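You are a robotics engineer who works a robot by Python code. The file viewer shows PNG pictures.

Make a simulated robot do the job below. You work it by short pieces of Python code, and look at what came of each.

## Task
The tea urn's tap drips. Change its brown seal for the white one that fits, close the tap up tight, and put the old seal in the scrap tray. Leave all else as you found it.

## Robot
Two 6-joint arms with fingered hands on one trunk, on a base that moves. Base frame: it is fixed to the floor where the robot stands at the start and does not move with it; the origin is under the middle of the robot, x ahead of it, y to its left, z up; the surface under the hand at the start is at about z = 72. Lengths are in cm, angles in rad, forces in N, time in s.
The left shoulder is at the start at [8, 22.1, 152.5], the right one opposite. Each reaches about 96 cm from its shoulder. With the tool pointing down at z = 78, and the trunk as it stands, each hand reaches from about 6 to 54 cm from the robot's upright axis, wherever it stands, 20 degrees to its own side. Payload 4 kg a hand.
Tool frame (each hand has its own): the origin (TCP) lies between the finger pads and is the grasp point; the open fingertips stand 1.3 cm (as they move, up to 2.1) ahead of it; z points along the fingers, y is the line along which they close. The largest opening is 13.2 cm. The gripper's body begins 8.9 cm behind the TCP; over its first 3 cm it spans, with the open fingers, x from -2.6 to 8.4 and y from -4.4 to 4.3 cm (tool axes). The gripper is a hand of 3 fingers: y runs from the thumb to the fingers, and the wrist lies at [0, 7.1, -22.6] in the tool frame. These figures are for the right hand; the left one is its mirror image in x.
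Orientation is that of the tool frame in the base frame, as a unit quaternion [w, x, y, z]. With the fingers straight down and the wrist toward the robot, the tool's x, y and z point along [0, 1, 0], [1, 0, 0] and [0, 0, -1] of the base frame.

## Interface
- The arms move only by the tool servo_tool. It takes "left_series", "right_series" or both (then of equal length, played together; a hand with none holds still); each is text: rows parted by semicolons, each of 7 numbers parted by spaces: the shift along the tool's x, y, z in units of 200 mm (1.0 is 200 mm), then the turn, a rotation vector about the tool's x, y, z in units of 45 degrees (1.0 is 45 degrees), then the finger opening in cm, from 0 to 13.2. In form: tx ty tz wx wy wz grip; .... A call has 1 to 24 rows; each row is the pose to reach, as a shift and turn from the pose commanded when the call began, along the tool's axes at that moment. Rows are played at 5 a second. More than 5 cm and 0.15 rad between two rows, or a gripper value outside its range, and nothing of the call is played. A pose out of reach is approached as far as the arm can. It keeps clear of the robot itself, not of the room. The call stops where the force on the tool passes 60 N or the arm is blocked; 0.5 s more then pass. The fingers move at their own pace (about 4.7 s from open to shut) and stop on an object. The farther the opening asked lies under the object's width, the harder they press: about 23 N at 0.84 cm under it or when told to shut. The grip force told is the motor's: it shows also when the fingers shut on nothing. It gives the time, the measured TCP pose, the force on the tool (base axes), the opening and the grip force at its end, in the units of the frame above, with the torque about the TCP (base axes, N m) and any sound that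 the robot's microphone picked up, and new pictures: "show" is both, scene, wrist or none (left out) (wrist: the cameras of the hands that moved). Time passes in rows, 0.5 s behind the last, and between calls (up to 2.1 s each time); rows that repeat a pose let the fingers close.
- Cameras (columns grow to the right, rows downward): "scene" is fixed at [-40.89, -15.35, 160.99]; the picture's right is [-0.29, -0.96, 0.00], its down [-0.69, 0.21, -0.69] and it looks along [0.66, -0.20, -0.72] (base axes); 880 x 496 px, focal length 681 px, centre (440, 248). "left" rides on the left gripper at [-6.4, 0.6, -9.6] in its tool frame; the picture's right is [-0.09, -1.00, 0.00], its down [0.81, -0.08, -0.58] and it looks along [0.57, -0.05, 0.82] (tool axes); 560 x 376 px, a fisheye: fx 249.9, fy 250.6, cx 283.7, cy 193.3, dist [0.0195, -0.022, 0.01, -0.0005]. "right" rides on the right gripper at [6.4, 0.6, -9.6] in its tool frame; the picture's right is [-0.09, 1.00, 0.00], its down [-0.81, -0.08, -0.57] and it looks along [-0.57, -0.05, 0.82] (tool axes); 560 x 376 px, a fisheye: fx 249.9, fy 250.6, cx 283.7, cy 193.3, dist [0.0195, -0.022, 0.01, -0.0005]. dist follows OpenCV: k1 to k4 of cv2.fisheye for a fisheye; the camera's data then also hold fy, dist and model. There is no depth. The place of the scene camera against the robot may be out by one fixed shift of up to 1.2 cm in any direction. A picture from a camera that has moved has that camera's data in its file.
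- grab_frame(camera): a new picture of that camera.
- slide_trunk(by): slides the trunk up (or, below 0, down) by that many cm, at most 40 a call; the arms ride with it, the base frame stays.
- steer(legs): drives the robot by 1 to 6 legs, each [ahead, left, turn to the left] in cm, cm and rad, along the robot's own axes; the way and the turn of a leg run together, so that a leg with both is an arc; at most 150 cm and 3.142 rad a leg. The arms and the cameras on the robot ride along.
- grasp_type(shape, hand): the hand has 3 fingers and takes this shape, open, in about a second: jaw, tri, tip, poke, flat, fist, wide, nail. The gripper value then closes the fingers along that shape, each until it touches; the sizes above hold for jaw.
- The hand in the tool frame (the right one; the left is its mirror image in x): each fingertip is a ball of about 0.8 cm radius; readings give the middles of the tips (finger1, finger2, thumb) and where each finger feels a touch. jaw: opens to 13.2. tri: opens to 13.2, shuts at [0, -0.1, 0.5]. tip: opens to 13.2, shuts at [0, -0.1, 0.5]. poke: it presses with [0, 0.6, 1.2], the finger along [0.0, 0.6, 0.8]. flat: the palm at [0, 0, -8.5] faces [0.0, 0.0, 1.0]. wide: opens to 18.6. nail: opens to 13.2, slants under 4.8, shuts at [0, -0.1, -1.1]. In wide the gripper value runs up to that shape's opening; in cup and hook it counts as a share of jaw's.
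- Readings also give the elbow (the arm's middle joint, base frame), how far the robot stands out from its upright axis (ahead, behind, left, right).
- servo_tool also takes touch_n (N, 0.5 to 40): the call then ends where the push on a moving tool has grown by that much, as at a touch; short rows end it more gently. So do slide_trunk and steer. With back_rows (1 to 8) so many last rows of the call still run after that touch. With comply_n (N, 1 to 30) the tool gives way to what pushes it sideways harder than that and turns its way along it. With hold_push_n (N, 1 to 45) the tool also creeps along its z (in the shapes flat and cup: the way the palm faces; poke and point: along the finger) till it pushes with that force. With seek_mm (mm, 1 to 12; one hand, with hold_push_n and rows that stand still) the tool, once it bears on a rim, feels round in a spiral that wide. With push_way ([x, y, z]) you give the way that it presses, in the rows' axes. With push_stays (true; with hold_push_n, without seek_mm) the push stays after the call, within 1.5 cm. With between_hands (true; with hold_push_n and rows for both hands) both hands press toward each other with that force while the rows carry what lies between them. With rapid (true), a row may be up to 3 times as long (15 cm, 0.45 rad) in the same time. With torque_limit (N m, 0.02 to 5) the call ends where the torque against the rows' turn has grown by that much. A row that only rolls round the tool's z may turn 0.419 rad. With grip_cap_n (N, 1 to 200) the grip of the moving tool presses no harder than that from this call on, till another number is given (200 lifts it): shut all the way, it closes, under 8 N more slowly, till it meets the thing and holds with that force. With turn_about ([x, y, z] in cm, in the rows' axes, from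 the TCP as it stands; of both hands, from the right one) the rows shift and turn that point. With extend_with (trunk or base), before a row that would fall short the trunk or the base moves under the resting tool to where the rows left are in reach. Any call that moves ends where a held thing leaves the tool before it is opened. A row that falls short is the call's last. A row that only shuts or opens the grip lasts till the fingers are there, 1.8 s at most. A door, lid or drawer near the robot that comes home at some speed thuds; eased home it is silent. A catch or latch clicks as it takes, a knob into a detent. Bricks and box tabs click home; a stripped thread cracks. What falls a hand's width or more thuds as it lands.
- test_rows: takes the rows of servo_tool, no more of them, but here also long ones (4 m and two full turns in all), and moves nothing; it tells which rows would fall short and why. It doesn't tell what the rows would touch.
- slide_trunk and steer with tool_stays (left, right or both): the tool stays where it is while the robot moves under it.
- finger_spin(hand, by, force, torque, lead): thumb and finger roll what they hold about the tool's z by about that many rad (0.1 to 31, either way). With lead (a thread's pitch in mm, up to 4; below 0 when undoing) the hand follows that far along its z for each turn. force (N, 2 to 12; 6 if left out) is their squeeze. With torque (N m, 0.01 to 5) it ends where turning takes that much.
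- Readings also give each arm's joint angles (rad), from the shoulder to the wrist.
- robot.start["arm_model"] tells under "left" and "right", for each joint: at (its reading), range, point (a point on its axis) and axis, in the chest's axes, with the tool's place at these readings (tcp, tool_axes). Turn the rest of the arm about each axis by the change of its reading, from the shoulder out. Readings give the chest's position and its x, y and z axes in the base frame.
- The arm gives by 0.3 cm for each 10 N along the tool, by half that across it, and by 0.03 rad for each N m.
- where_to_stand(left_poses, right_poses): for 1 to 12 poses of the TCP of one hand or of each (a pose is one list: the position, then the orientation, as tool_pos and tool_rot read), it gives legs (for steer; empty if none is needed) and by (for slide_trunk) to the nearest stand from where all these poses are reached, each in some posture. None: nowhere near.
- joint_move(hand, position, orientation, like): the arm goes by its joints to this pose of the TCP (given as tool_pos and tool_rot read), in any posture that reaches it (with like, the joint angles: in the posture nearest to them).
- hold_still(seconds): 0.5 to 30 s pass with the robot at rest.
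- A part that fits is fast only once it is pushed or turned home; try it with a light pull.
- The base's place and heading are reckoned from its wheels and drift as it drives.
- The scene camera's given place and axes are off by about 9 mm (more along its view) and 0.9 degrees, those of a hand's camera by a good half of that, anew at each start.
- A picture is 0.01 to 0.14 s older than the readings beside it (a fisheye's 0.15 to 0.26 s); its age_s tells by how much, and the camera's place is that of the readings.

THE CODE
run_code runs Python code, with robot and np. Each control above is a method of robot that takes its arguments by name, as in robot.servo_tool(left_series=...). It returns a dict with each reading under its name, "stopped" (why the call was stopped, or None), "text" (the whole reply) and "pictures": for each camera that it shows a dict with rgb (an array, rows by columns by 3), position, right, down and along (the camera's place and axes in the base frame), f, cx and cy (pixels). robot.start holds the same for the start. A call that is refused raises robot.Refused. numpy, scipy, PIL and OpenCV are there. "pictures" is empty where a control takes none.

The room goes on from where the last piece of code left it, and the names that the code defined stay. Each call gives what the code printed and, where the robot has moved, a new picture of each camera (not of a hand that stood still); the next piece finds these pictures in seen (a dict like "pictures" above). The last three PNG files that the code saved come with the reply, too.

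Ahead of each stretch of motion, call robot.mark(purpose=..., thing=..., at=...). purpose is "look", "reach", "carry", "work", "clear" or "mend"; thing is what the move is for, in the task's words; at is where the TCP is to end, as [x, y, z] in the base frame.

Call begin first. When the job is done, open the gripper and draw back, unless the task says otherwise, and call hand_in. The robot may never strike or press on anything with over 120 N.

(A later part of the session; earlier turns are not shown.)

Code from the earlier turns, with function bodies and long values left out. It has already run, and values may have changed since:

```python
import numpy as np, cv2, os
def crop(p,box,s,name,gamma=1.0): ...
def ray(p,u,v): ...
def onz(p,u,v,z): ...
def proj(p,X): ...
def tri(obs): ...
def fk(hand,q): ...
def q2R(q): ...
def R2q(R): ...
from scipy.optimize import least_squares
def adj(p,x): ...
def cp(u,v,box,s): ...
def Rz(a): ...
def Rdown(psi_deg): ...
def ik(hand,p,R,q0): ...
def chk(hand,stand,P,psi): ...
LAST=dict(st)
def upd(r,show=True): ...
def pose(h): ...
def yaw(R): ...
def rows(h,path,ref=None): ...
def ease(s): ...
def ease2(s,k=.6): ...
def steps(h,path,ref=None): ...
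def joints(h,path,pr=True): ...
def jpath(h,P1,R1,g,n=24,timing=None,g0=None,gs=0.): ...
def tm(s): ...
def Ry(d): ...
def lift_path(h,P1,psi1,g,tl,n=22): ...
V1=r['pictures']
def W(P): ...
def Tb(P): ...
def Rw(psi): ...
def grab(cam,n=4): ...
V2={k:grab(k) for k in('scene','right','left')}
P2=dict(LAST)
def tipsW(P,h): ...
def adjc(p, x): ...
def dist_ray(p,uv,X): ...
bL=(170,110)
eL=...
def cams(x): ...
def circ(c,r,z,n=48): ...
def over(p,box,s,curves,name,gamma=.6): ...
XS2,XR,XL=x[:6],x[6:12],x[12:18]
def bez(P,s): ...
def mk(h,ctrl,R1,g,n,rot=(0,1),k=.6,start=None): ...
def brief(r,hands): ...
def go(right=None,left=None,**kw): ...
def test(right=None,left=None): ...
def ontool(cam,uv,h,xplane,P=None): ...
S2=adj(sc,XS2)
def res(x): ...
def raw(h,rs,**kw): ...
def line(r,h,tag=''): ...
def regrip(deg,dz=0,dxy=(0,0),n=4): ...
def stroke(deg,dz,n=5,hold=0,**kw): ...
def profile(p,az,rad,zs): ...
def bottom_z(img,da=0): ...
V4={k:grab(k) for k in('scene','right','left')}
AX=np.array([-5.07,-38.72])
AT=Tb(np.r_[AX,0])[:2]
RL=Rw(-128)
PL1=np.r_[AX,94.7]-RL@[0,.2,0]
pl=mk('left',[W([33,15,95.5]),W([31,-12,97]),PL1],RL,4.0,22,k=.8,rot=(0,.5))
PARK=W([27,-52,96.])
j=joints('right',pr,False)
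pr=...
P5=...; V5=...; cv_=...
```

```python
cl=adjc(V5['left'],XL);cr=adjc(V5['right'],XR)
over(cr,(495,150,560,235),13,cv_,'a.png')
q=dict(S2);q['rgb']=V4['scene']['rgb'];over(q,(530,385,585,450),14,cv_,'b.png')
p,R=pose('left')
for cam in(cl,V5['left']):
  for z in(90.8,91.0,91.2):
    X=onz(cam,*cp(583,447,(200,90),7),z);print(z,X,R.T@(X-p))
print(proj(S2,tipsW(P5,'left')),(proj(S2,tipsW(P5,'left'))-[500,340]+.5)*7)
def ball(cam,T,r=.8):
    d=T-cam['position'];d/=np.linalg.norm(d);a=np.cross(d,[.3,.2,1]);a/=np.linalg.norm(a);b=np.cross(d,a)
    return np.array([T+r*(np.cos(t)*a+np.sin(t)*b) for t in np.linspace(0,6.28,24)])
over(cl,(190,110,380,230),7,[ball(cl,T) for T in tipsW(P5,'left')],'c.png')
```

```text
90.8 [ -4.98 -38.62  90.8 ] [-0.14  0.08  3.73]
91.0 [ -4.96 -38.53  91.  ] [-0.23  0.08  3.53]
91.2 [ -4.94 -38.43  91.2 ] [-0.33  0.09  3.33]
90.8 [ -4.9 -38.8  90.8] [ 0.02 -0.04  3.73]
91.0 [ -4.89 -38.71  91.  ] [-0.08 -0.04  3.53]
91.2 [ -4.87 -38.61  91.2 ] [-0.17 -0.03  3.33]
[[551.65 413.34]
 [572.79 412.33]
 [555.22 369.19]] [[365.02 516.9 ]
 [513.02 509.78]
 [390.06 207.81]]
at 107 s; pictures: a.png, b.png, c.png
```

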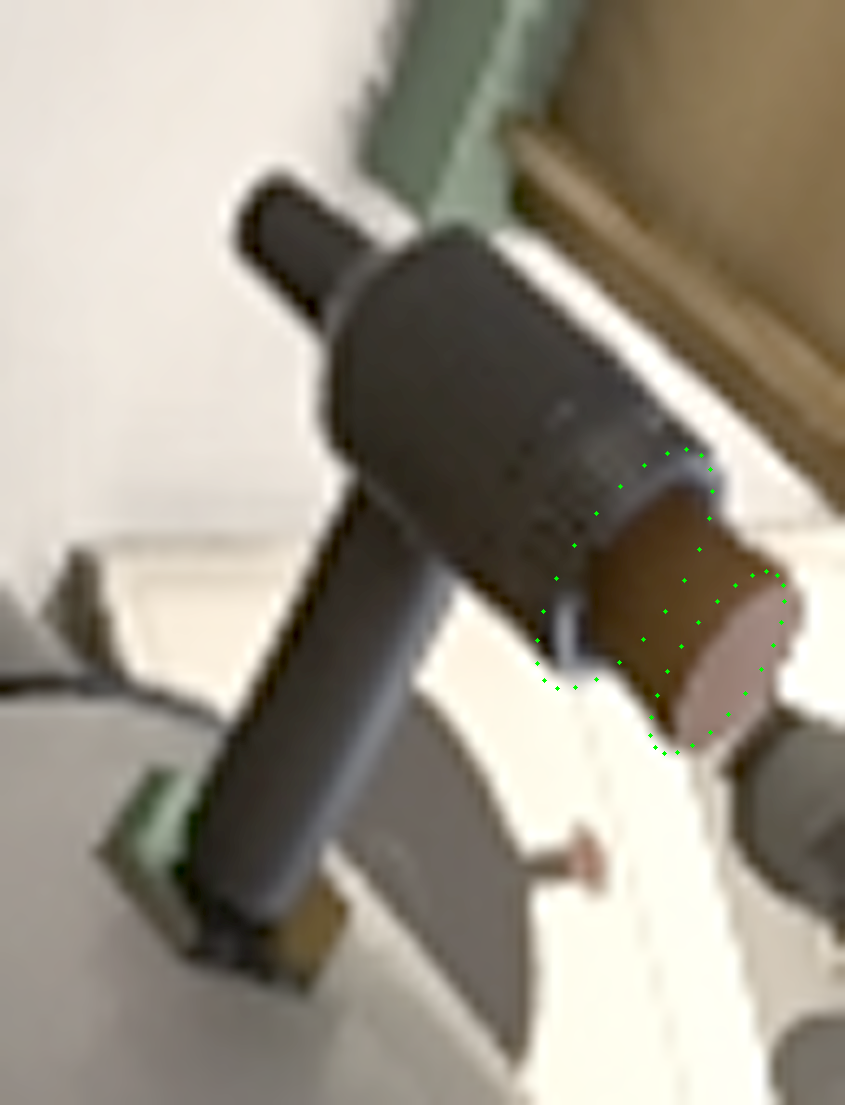

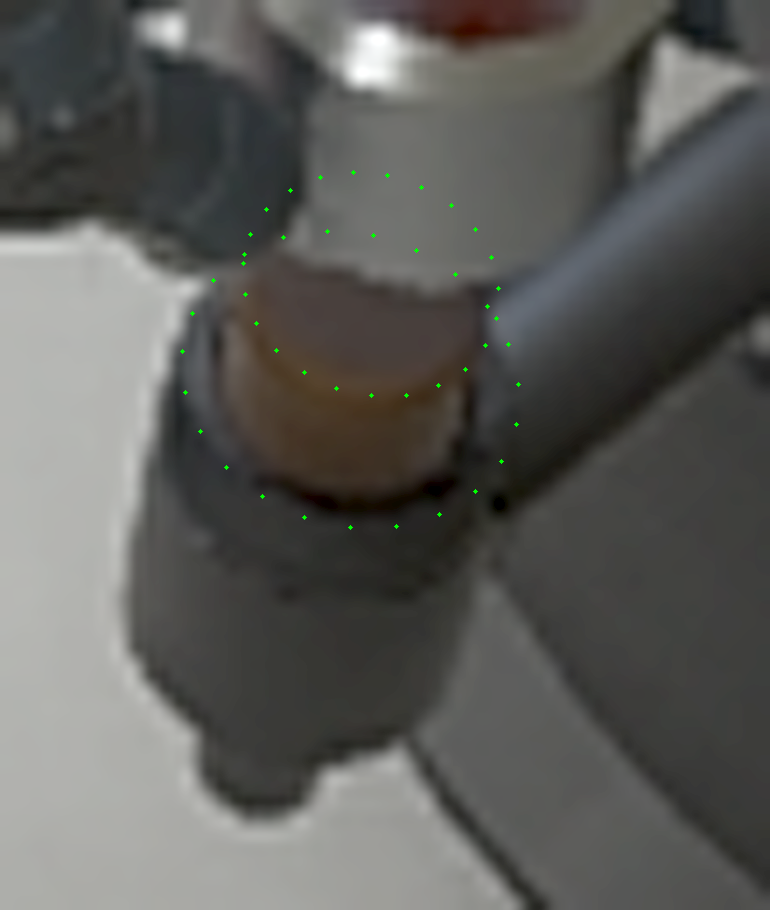

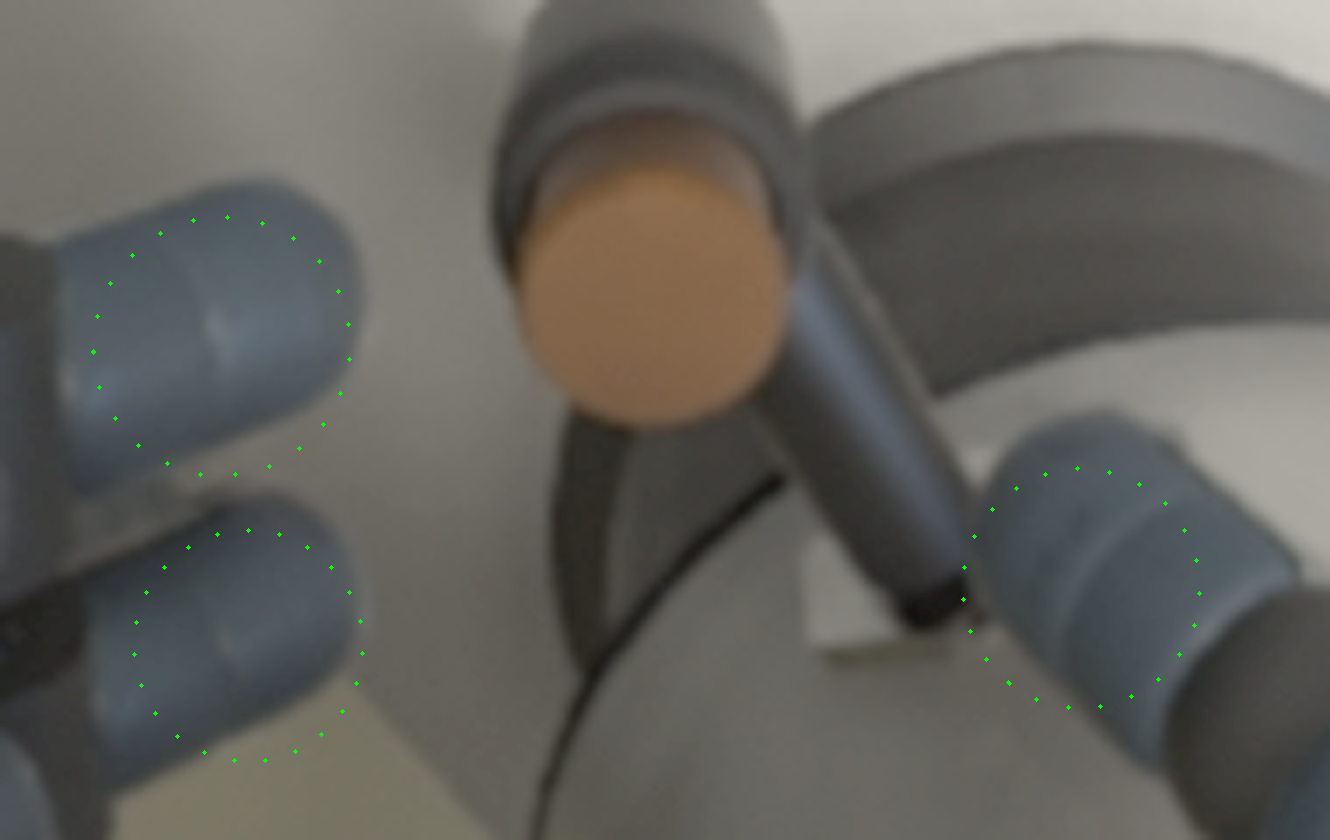

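```python
for V,P in((V2,P2),(V5,P5)):
    for h in('left','right'):
        p=np.array(P[h+'_tool_pos']);R=q2R(P[h+'_tool_rot']);c_=V[h]
        print(h,R.T@(c_['position']-p),np.round(R.T@c_['along'],4).tolist(),np.round(R.T@c_['right'],4).tolist(),P[h+'_fingertips'])
        print(proj(adjc(c_,XL if h=='left' else XR),tipsW(P,h)).tolist())
print(XL,XR)
r=robot.grab_frame(camera='left');print(r.keys());print(r['text'])
c_=adjc(V2['left'],XL);over(c_,(190,110,380,230),7,[ball(c_,T) for T in tipsW(P2,'left')],'c.png')
```

```text
left [-6.17  0.42 -9.83] [0.5711, -0.0524, 0.8192] [-0.0908, -0.9958, -0.0004] [[-1.2, 2.98, 0.62], [1.24, 2.97, 0.64], [-0.01, -3.2, 0.39]]
[[217.60792510914024, 149.5423175145026], [219.92049960827103, 194.66326680504832], [350.6623430602683, 187.2104763334362]]
right [ 6.27  0.44 -9.68] [-0.5716, -0.0534, 0.8189] [-0.0934, 0.9956, -0.0003] [[1.2, 3.78, 0.62], [-1.22, 3.81, 0.53], [-0.05, -3.88, 0.46]]
[[353.783663846459, 144.67761216094272], [352.183673432462, 187.93846517017738], [202.45351159746943, 180.63014390521846]]
left [-6.46  0.51 -9.7 ] [0.5708, -0.0536, 0.8193] [-0.093, -0.9957, -0.0003] [[-1.2, 2.83, 0.45], [1.15, 2.74, 0.51], [0.0, -2.85, 0.42]]
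[[221.22653096045286, 159.01873796462843], [224.9953379377083, 201.77894489090758], [343.97379622163197, 193.5591931239741]]
right [ 6.26  0.59 -9.56] [-0.5708, -0.054, 0.8193] [-0.0937, 0.9956, 0.0002] [[1.2, 2.17, 0.51], [-1.16, 2.2, 0.44], [-0.1, -2.51, 0.43]]
[[317.92709231797954, 148.98048981830794], [319.5128070815271, 191.8726551636029], [224.4025255614263, 181.27401155696512]]
[-0.08 -0.23  0.66  0.   -0.   -0.01] [ 0.53  0.26 -0.28 -0.   -0.   -0.01]
dict_keys(['stopped', 'text', 'taken', 'pictures'])
taken
at 107 s; pictures: c.png
```

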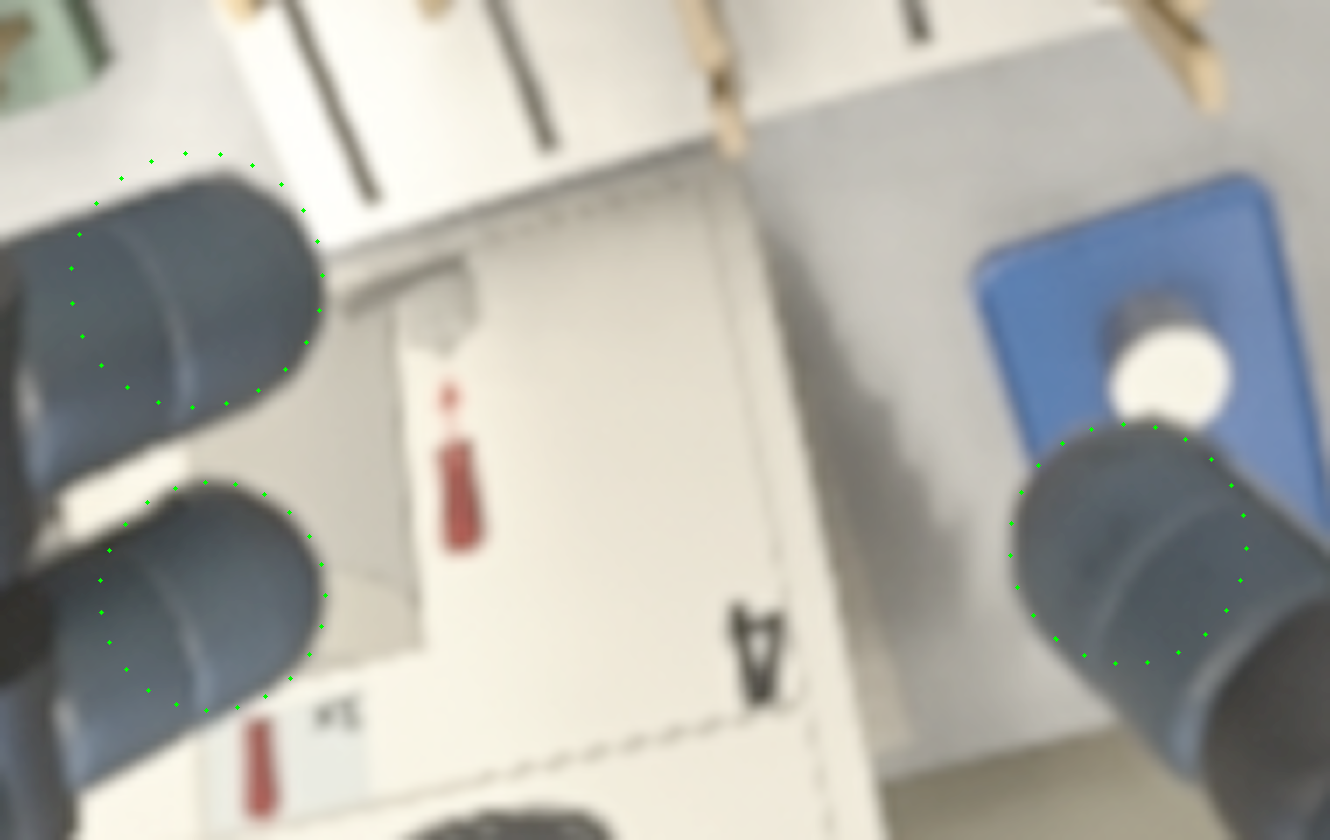

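```python
def camT(h,pic,x=None):
    s=1 if h=='right' else -1
    a=np.array([-s*.571,-.0532,.8192]);r=np.array([-.0928,s*.9957,0]) if h=='right' else np.array([-.0928,-.9957,0]);a/=np.linalg.norm(a);r-=a*(r@a);r/=np.linalg.norm(r)
    q=dict(pic);q.update(position=np.array([s*6.38,.58,-9.6]),along=a,right=r,down=np.cross(a,r))
    return adjc(q,XT[h] if x is None else x)
def tipsT(w,h):
    s=1 if h=='right' else -1
    return np.array([[s*1.2,w/2+.8,.52],[-s*1.2,w/2+.8,.52],[0,-w/2-.9,.4]])
b5=(190,110)
eL5=[[cp(*a,b5,7) for a in l] for l in([(364,295),(335,215),(255,175),(325,385)],[(360,600),(330,522),(255,492),(325,675)],[(975,535),(1012,445),(1100,410),(1000,612)])]
def res(x):
    c_=camT('left',V5['left'],x[:6]);r=list(x[:3]/.3)+list(x[3:6]/.006)+[(x[6]-.8)/.03]
    for E,w in((eL,4.55),(eL5,3.95)):
        for T,l in zip(tipsT(w,'left'),E): r+=[(dist_ray(c_,uv,T)-x[6])/.07 for uv in l]
    return np.array(r)
f=least_squares(res,np.r_[np.zeros(6),.8]);print(f.x[:3],f.x[3:6]*57.3,f.x[6],f.fun)
XT={'left':f.x[:6],'right':XR}
cT=camT('left',V5['left'])
for d in(3.0,3.2,3.4): print(onz(cT,*cp(583,447,(200,90),7),d), np.linalg.norm(onz(cT,*cp(449,440,(200,90),7),d+.15)-onz(cT,*cp(717,440,(200,90),7),d+.15)))
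# side view: height of seal top and neck against the left fingertips
print((proj(cr,tipsW(P5,'left'))-[495,150]+.5)*13)
for uv in[(738,668),(640,565)]:
    o,d=ray(cr,*cp(*uv,(495,150),13));t=(AX-o[:2])@d[:2]/(d[:2]@d[:2]);print(o+t*d)
```

```text
[-0.03  0.1   0.32] [-0.07 -0.02 -0.06] 0.7766211270629496 [-0.08  0.34  1.05 -0.2  -0.05 -0.17 -0.78  0.35 -0.01 -0.36  0.41  0.02  0.41  0.47 -0.87 -0.42 -0.54  0.54  0.67 -0.17 -0.31 -0.42  0.15 -0.48
 -0.21 -0.25 -0.72 -0.63 -0.37  0.72  0.18]
[-0.1   0.08  3.  ] 2.1270347621367343
[-0.01  0.07  3.2 ] 2.160931075056433
[0.09 0.06 3.4 ] 2.1948273879761317
[[959.76 617.51]
 [792.8  806.36]
 [906.35 984.03]]
[ -5.07 -38.61  91.51]
[ -5.07 -38.57  89.89]
at 107 s; pictures: none, as the robot has not moved
```

```python
p,R=pose('left')
robot.mark(purpose='reach',thing="the brown seal",at=list(p+R@[0,-.15,3.25]))
rs=[[-.03*e,-.15*e,3.25*e,0,0,0,3.0] for e in[ease2(i/5,.7) for i in range(1,6)]]
rs+=[rs[-1][:6]+[0.3]]*3
r=raw('left',rs,grip_cap_n=12);brief(r,['left']);line(r,'left')
V6={k:grab(k) for k in('scene','right','left')};P6=dict(LAST)
crop(V6['left'],(190,90,380,250),6,'a.png',.55);crop(V6['right'],(495,150,560,235),12,'b.png',.6)
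```

```text
clock: 110.2
left_tool_pos: [-4.67, -38.73, 91.31]
left_tool_rot: [0.001, -0.606, 0.796, -0.001]
left_wrist_force: [-1.6, 0.6, 0.8]
left_mean force: [-1.57, 0.15, 0.15]
left_moment: [0.03, 0.01, -0.01]
left_gripper_width: 1.19
left_grip_force: 8.5
left_shape: jaw
left_fingertips: [[-1.17, 1.29, 0.49], [1.15, 1.41, 0.49], [0.02, -1.3, 0.27]]
left_touch: [[-0.63, 0.88, 0.58], [0.65, 0.99, 0.52], [0.0, -0.72, 0.27]]
left_joint angles: [-1.072, 0.592, 0.0, 0.808, -0.639, -1.686, -1.154]
left_elbow: [8.91, -10.51, 123.31]
left joints allow a turn about the tool's z of: [1.745, -0.698]
trunk travel left (down, up): [-77.8, 6.2]
left table frame [ 33.93 -19.25  91.31] psi -128.1 z axis [0.08 0.14]
 t 110.2 p [ -4.67 -38.73  91.31] psi -128.1 F [-1.57, 0.15, 0.15] M [0.03, 0.01, -0.01] w 1.19 8.5 c [0.05 0.28] ax [ -4.95 -38.7   90.89] stop None {}
at 110 s; pictures: scene, left, a.png, b.png
```

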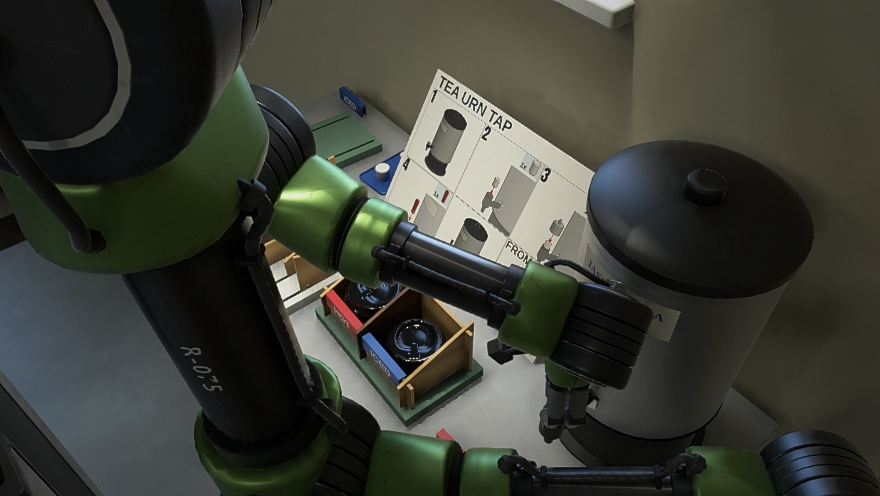

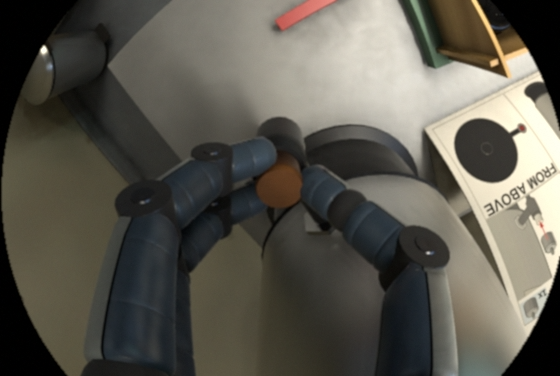

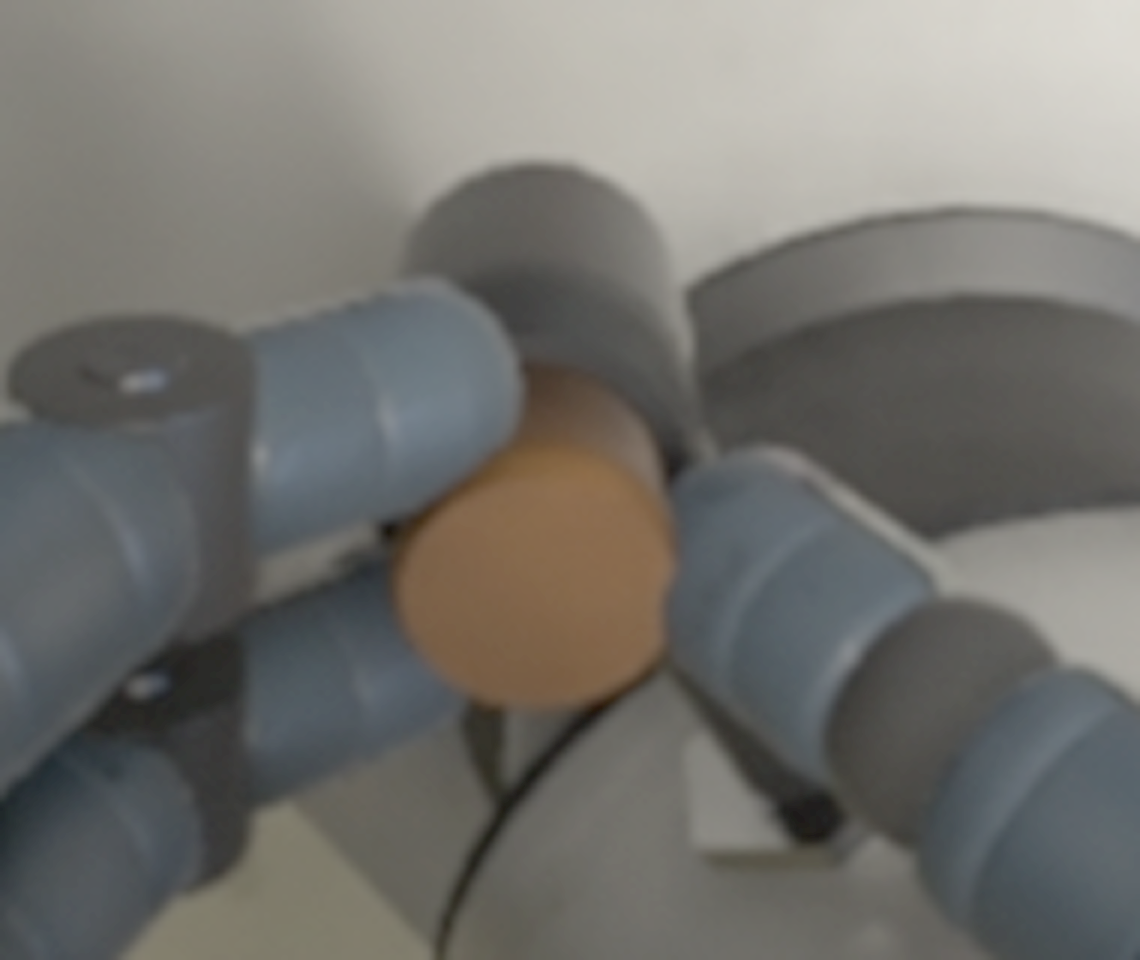

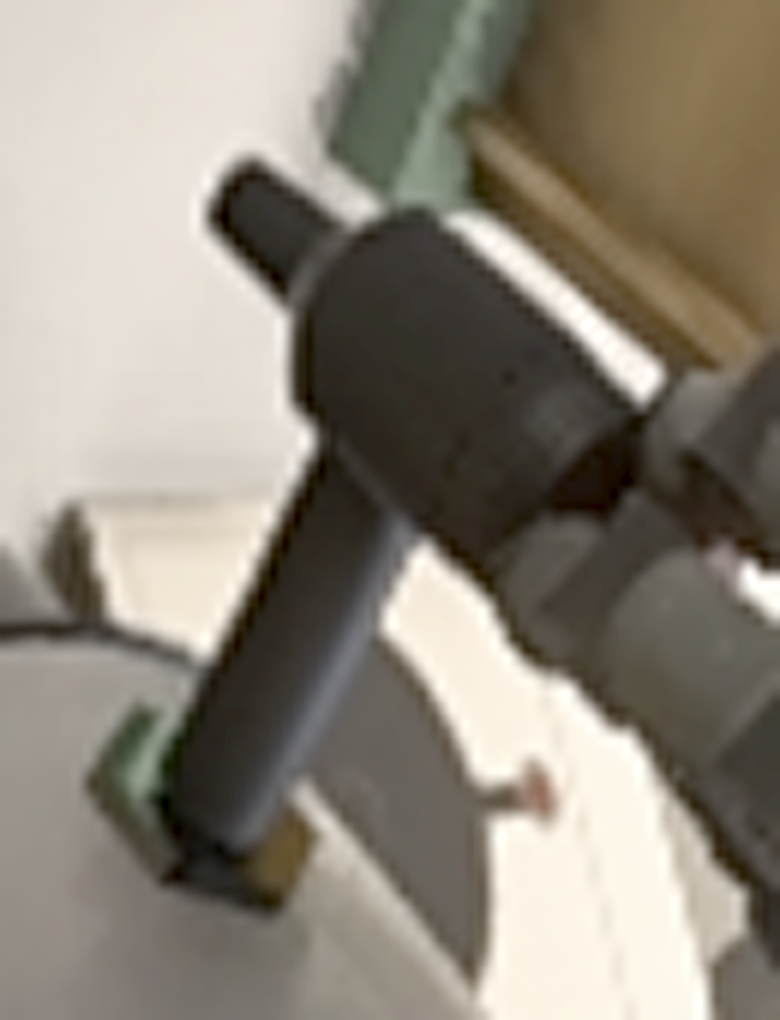

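```python
p,R=pose('left')
robot.mark(purpose='work',thing="the brown seal",at=list(p+[0,0,3.3]))
rs=[[0,0,-z,0,0,0,.3] for z in(.1,.25,.45,.7,1.05,1.5,2.1,2.7,3.1,3.3)]
r=raw('left',rs);brief(r,['left']);line(r,'left')
V7={k:grab(k) for k in('scene','right','left')};P7=dict(LAST)
crop(V7['left'],(190,90,380,250),6,'a.png',.55);crop(V7['right'],(495,150,560,235),12,'b.png',.6);crop(V7['scene'],(500,340,630,460),7,'c.png',.6)
```

```text
clock: 112.6
left_tool_pos: [-4.57, -38.58, 94.51]
left_tool_rot: [0.001, -0.606, 0.796, -0.001]
left_wrist_force: [0.1, 0.3, -0.8]
left_moment: [0.03, 0.0, 0.0]
left_gripper_width: 1.25
left_grip_force: 8.2
left_shape: jaw
left_fingertips: [[-1.17, 1.29, 0.49], [1.15, 1.41, 0.49], [0.02, -1.3, 0.27]]
left_touch: [[-0.62, 0.93, 0.49], [0.66, 1.04, 0.5], [-0.08, -0.64, 0.28]]
left_joint angles: [-1.073, 0.559, 0.0, 0.963, -0.653, -1.785, -1.227]
left_elbow: [9.82, -9.99, 122.82]
left joints allow a turn about the tool's z of: [1.745, -4.189]
trunk travel left (down, up): [-77.8, 6.2]
left table frame [ 33.83 -19.1   94.51] psi -128.1 z axis [0.08 0.14]
 t 112.6 p [ -4.57 -38.58  94.51] psi -128.1 F [0.1, 0.3, -0.8] M [0.03, 0.0, 0.0] w 1.25 8.2 c [0.05 0.28] ax [ -4.85 -38.55  94.09] stop None {}
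at 113 s; pictures: scene, left, a.png, b.png, c.png
```

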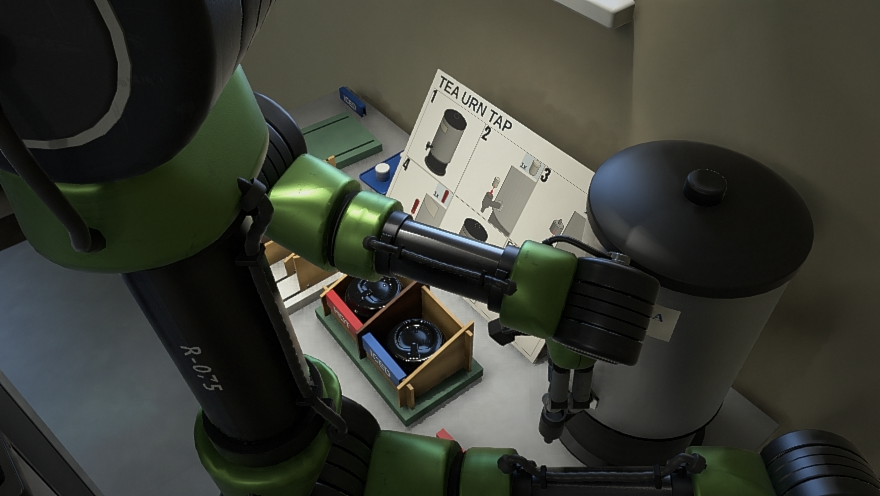

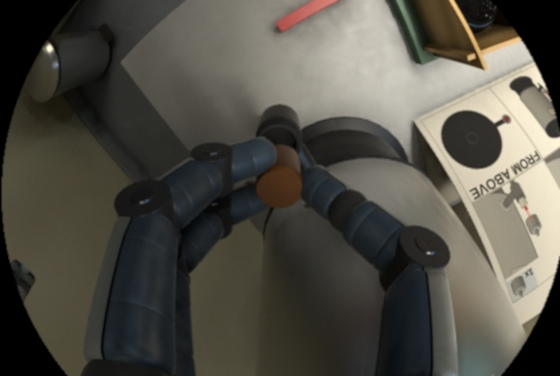

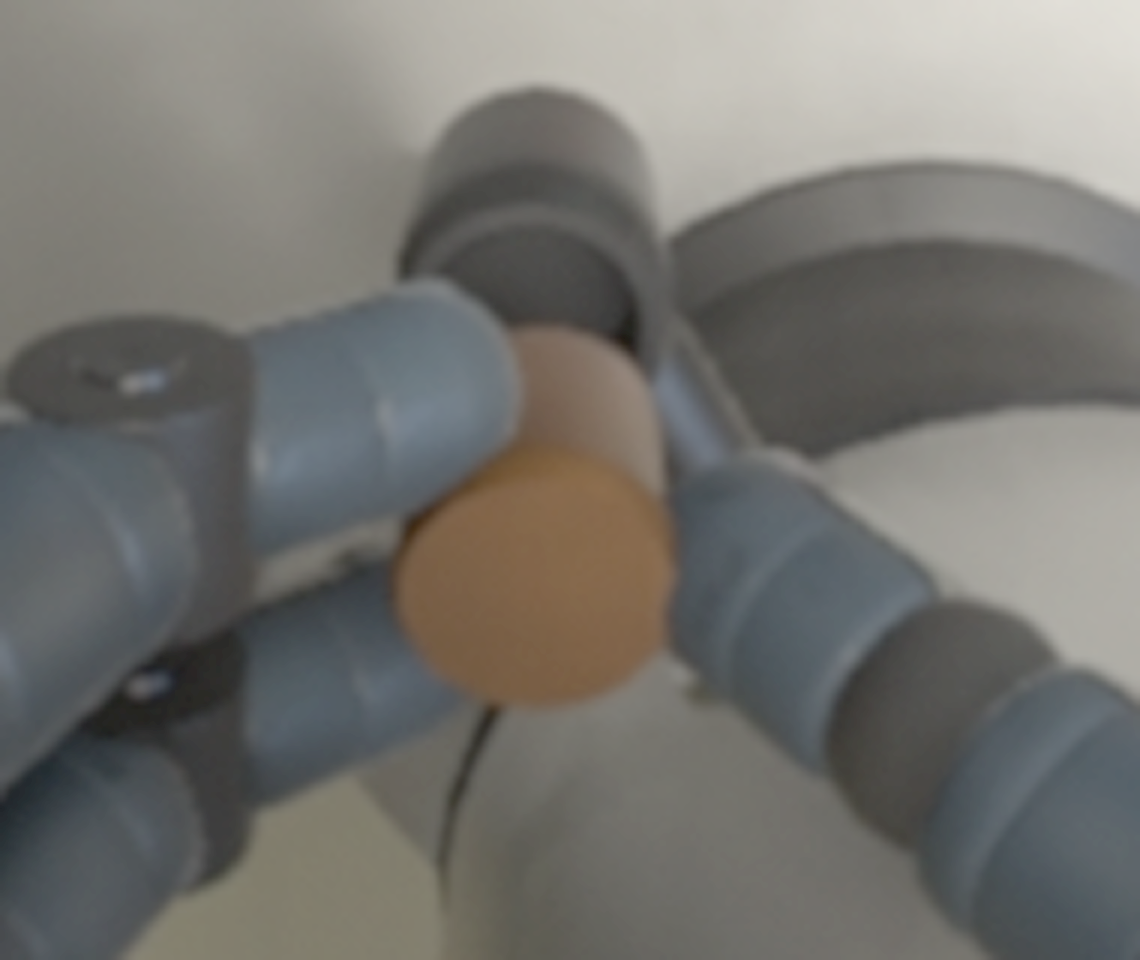

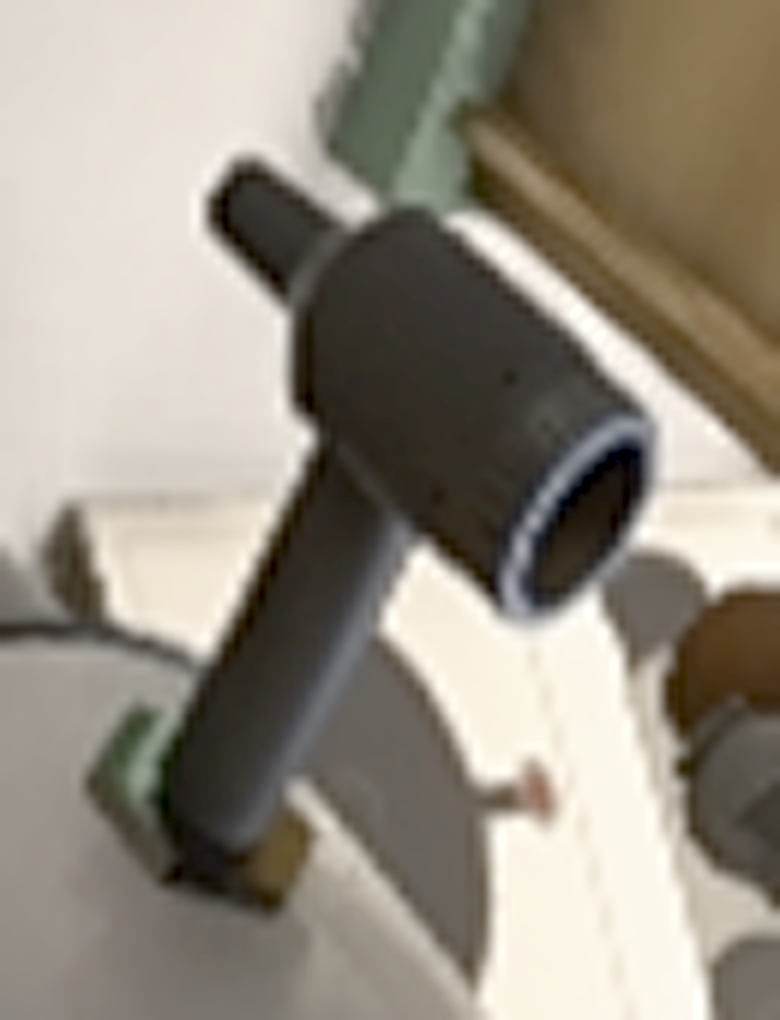

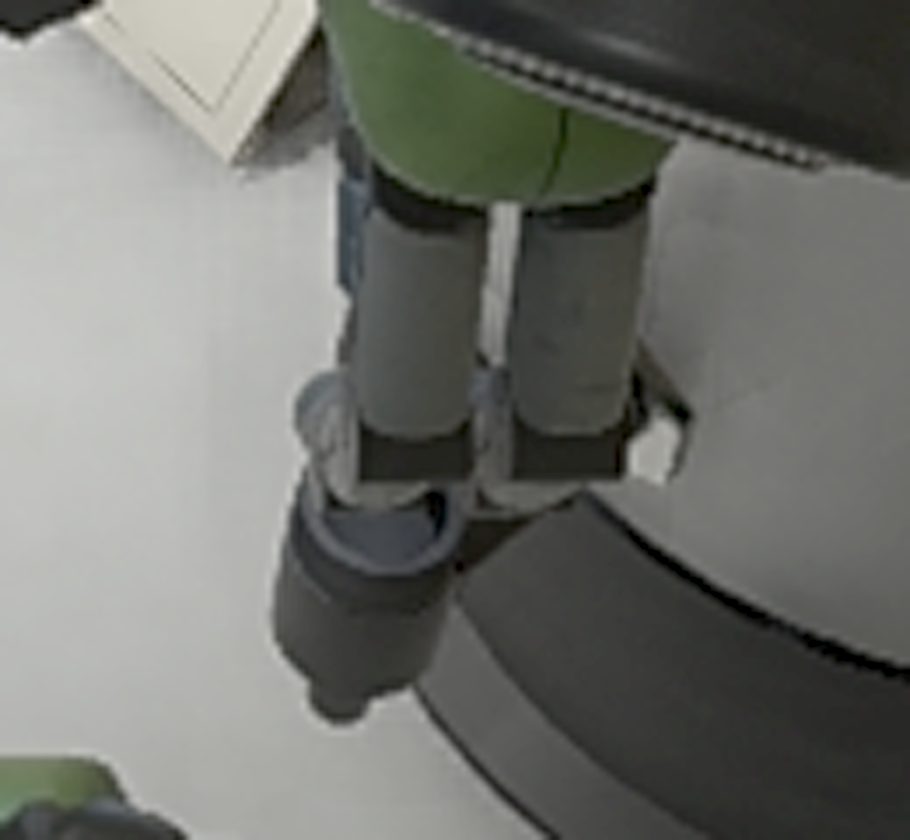

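```python
def camW(h,pic): return adjc(pic,XT[h])
c1=camW('left',V1['left']);c2=camW('left',V2['left']);c3=camW('right',V1['right'])
for uv in[(845/4,992/4),(765/4,1056/4),(800/4,945/4)]: print('V1L',Tb(onz(c1,*uv,74.3)))
for uv in[(404,4),(467,4)]: print('V2L',Tb(onz(c2,*uv,74.3)))
for uv in[cp(915,385,(190,140),6),cp(945,582,(190,140),6)]: print('V1R',Tb(onz(c3,*uv,74.3)))
for uv in[(243,186),(222,160),(231,191)]: print('S',Tb(onz(S2,*uv,74.3)))
print('back panel top', Tb(tri([(S2,333,157),(c2,*cp(1160,88,bL,6))])[0]), Tb(onz(S2,226,203,82.5)))
print('green',[Tb(onz(c2,*uv,74)) for uv in[(388,31),(463,28),(399,173),(462,163)]])
print('tray',[Tb(onz(c2,*cp(*uv,bL,6),72.5)) for uv in[(950,225),(1205,140)]],'seal1',Tb(onz(c2,*cp(1123,324,bL,6),75.3)),Tb(onz(c2,*cp(1071,324,bL,6),75.3)),Tb(onz(c2,*cp(1175,324,bL,6),75.3)))
crop(V2['left'],(380,0,500,40),8,'a.png',.7);crop(V4['scene'],(200,140,270,220),10,'b.png',.6)
```

```text
V1L [22.28 69.7  74.3 ]
V1L [31.6 70.  74.3]
V1L [21.18 65.68 74.3 ]
V2L [31.49 58.11 74.3 ]
V2L [32.15 70.28 74.3 ]
V1R [30.72 56.7  74.3 ]
V1R [31.14 69.37 74.3 ]
S [31.26 58.44 74.3 ]
S [31.87 68.36 74.3 ]
S [28.79 58.61 74.3 ]
back panel top [44.95 45.51 82.43] [23.69 46.67 82.5 ]
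green [array([35.25, 54.51, 74.  ]), array([36.23, 68.65, 74.  ]), array([60.27, 52.52, 74.  ]), array([62.24, 67.09, 74.  ])]
tray [array([51.94, 40.72, 72.5 ]), array([51.51, 48.55, 72.5 ])] seal1 [55.   44.64 75.3 ] [54.54 43.19 75.3 ] [55.46 46.12 75.3 ]
at 113 s; pictures: a.png, b.png
```

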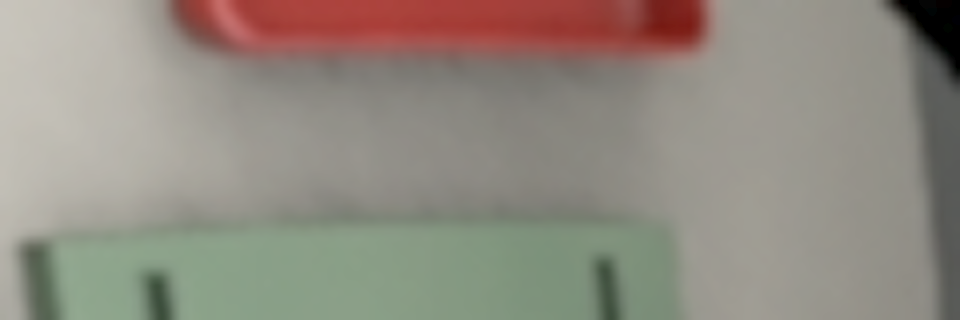

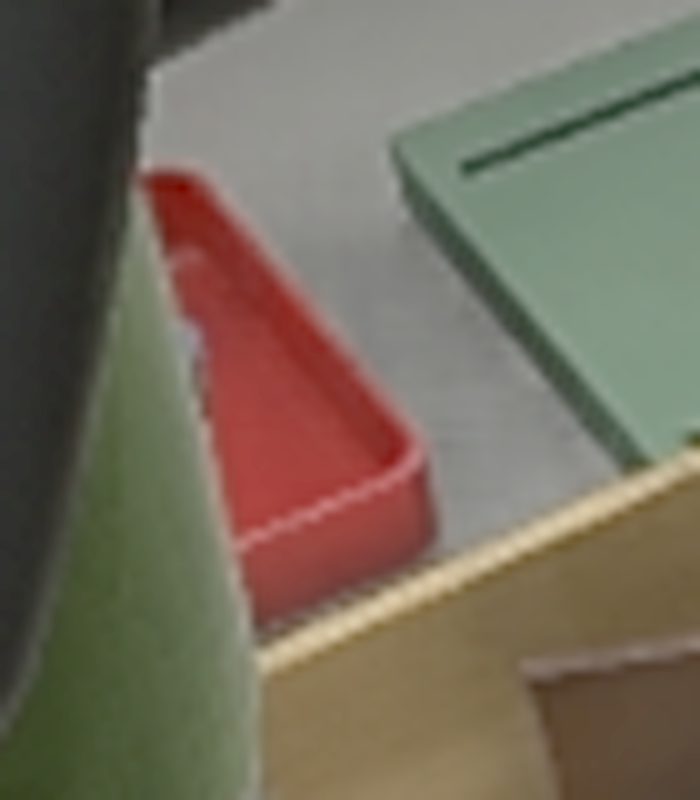

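```python
E=W([26.8,64,80.5])
pl=mk('left',[W([31,0,96]),W([42,40,94]),W([29,63,97]),E],Rw(-92),0.3,24,k=.5,rot=(.35,1))
print(np.array([Tb(p) for p,_,_ in pl]));print(joints('left',pl,False)[::3,3:])
if test(left=pl):
    robot.mark(purpose='carry',thing="the old brown seal",at=list(W([26.8,64,75.3])))
    r=go(left=pl)
    V8={k:grab(k) for k in('scene','left')};P8=dict(LAST)
    crop(V8['left'],(0,0,560,376),2.4,'a.png',.7)
```

```text
[[ 33.59 -17.01  94.65]
 [ 33.43 -14.48  94.78]
 [ 33.38 -11.54  94.89]
 [ 33.42  -8.26  94.98]
 [ 33.55  -4.66  95.04]
 [ 33.75  -0.78  95.08]
 [ 33.98   3.32  95.09]
 [ 34.22   7.63  95.09]
 [ 34.44  12.09  95.06]
 [ 34.62  16.67  95.  ]
 [ 34.74  21.33  94.91]
 [ 34.76  26.03  94.77]
 [ 34.66  30.72  94.59]
 [ 34.43  35.37  94.33]
 [ 34.05  39.93  93.97]
 [ 33.51  44.33  93.49]
 [ 32.8   48.53  92.84]
 [ 31.92  52.45  91.96]
 [ 30.9   56.    90.78]
 [ 29.8   59.04  89.2 ]
 [ 28.7   61.4   87.2 ]
 [ 27.79  62.94  84.89]
 [ 27.16  63.72  82.56]
 [ 26.8   64.    80.5 ]]
[[ -60.   28.   61.  -38. -103.  -73.    0.]
 [ -55.   15.   82.  -40. -106.  -82.    0.]
 [ -45.    2.   99.  -41. -102.  -92.    0.]
 [ -27.   -9.  109.  -39.  -92. -104.    0.]
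 [  -2.  -12.  112.  -36.  -82. -116.    0.]
 [  22.   -9.  107.  -31.  -72. -128.    0.]
 [  40.   -2.   95.  -27.  -63. -136.    0.]
 [  50.    4.   78.  -28.  -52. -134.    0.]]
(np.float64(4.7), 0.05)
every row is in reach
left fingertips at the last pose, as now bent (base frame): [[67.5, 0.5, 80.0], [68.3, -1.8, 80.0], [70.5, 0.3, 80.2]]
clock: 118.6
left_tool_pos: [69.28, -0.1, 80.4]
left_tool_rot: [0.0, 0.822, -0.569, -0.001]
left_wrist_force: [-0.7, 0.1, -0.3]
left_moment: [0.03, 0.0, 0.01]
left_gripper_width: 1.25
left_grip_force: 11.9
left_shape: jaw
left_fingertips: [[-1.17, 1.29, 0.49], [1.15, 1.41, 0.49], [0.02, -1.3, 0.27]]
left_touch: [[-0.87, 0.74, 0.54], [0.71, 1.0, 0.45], [0.04, -0.66, 0.32]]
left_joint angles: [0.892, 0.119, 0.0, 1.185, -0.567, -0.791, -2.21]
left_elbow: [31.71, 5.84, 115.58]
left joints allow a turn about the tool's z of: [0.349, -2.094]
trunk travel left (down, up): [-77.8, 6.2]
left table frame [26.83 63.87 80.4 ] psi -92.1 z axis [-0.1  -0.06]
at 119 s; pictures: scene, left, a.png
```

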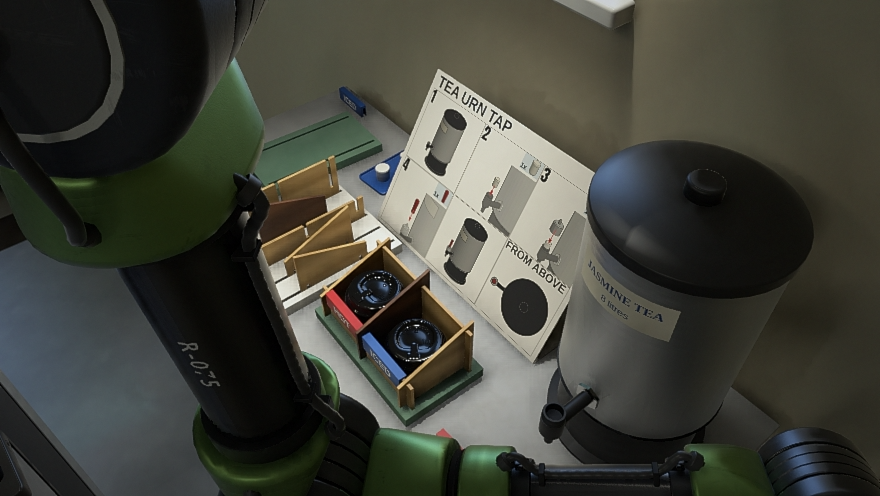

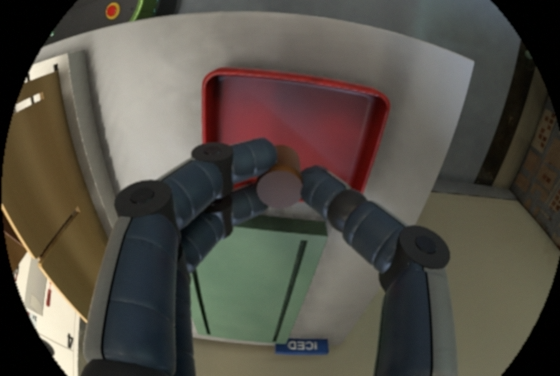

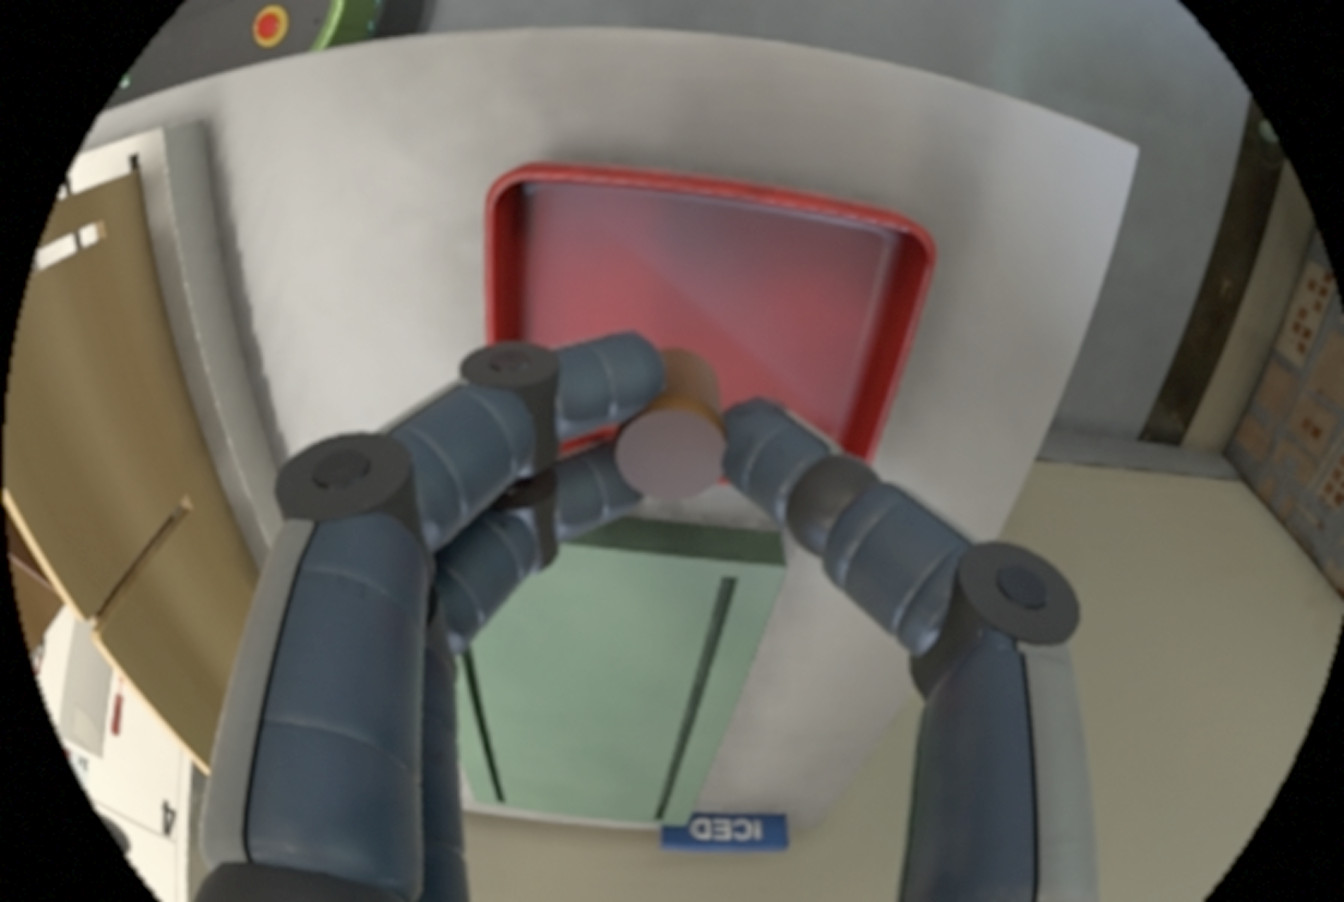

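```python
rs=[[0,0,z,0,0,0,.3] for z in(.8,2.0,3.2,4.1,4.55,4.8,5.0,5.15,5.3,5.45,5.6,5.75)]
r=raw('left',rs,touch_n=2.5);brief(r,['left']);line(r,'left')
V9=grab('left');P9=dict(LAST);crop(V9,(150,50,450,280),4,'a.png',.6)
```

```text
clock: 122.6
left_tool_pos: [69.04, -0.15, 75.01]
left_tool_rot: [0.0, 0.822, -0.569, -0.001]
left_wrist_force: [-0.1, 0.8, 1.9]
left_moment: [0.0, 0.01, -0.03]
left_gripper_width: 1.25
left_grip_force: 12.5
left_shape: jaw
left_fingertips: [[-1.17, 1.29, 0.49], [1.15, 1.41, 0.49], [0.02, -1.3, 0.27]]
left_touch: [[-0.74, 0.87, 0.51], [0.76, 1.01, 0.45], [0.03, -0.69, 0.35]]
left_joint angles: [0.892, 0.206, 0.0, 0.89, -0.712, -0.625, -2.018]
left_elbow: [34.49, 4.87, 116.45]
left joints allow a turn about the tool's z of: [0.349, -1.047]
trunk travel left (down, up): [-77.8, 6.2]
stopped in row 12 (left hand): the force on the tool changed by as much as was asked; the commanded pose now lies on the row's line, as far along as the tool got
left table frame [26.78 63.63 75.01] psi -92.1 z axis [-0.1  -0.06]
 t 122.6 p [69.04 -0.15 75.01] psi -92.1 F [-0.1, 0.8, 1.9] M [0.0, 0.01, -0.03] w 1.25 12.5 c [0.05 0.28] ax [68.79 -0.29 74.59] stop stopped in row 12 (left hand): the force on the tool changed by as much as was asked; the commanded pose now lies on the row's line, as far along as the tool got {}
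at 123 s; pictures: scene, left, a.png
```

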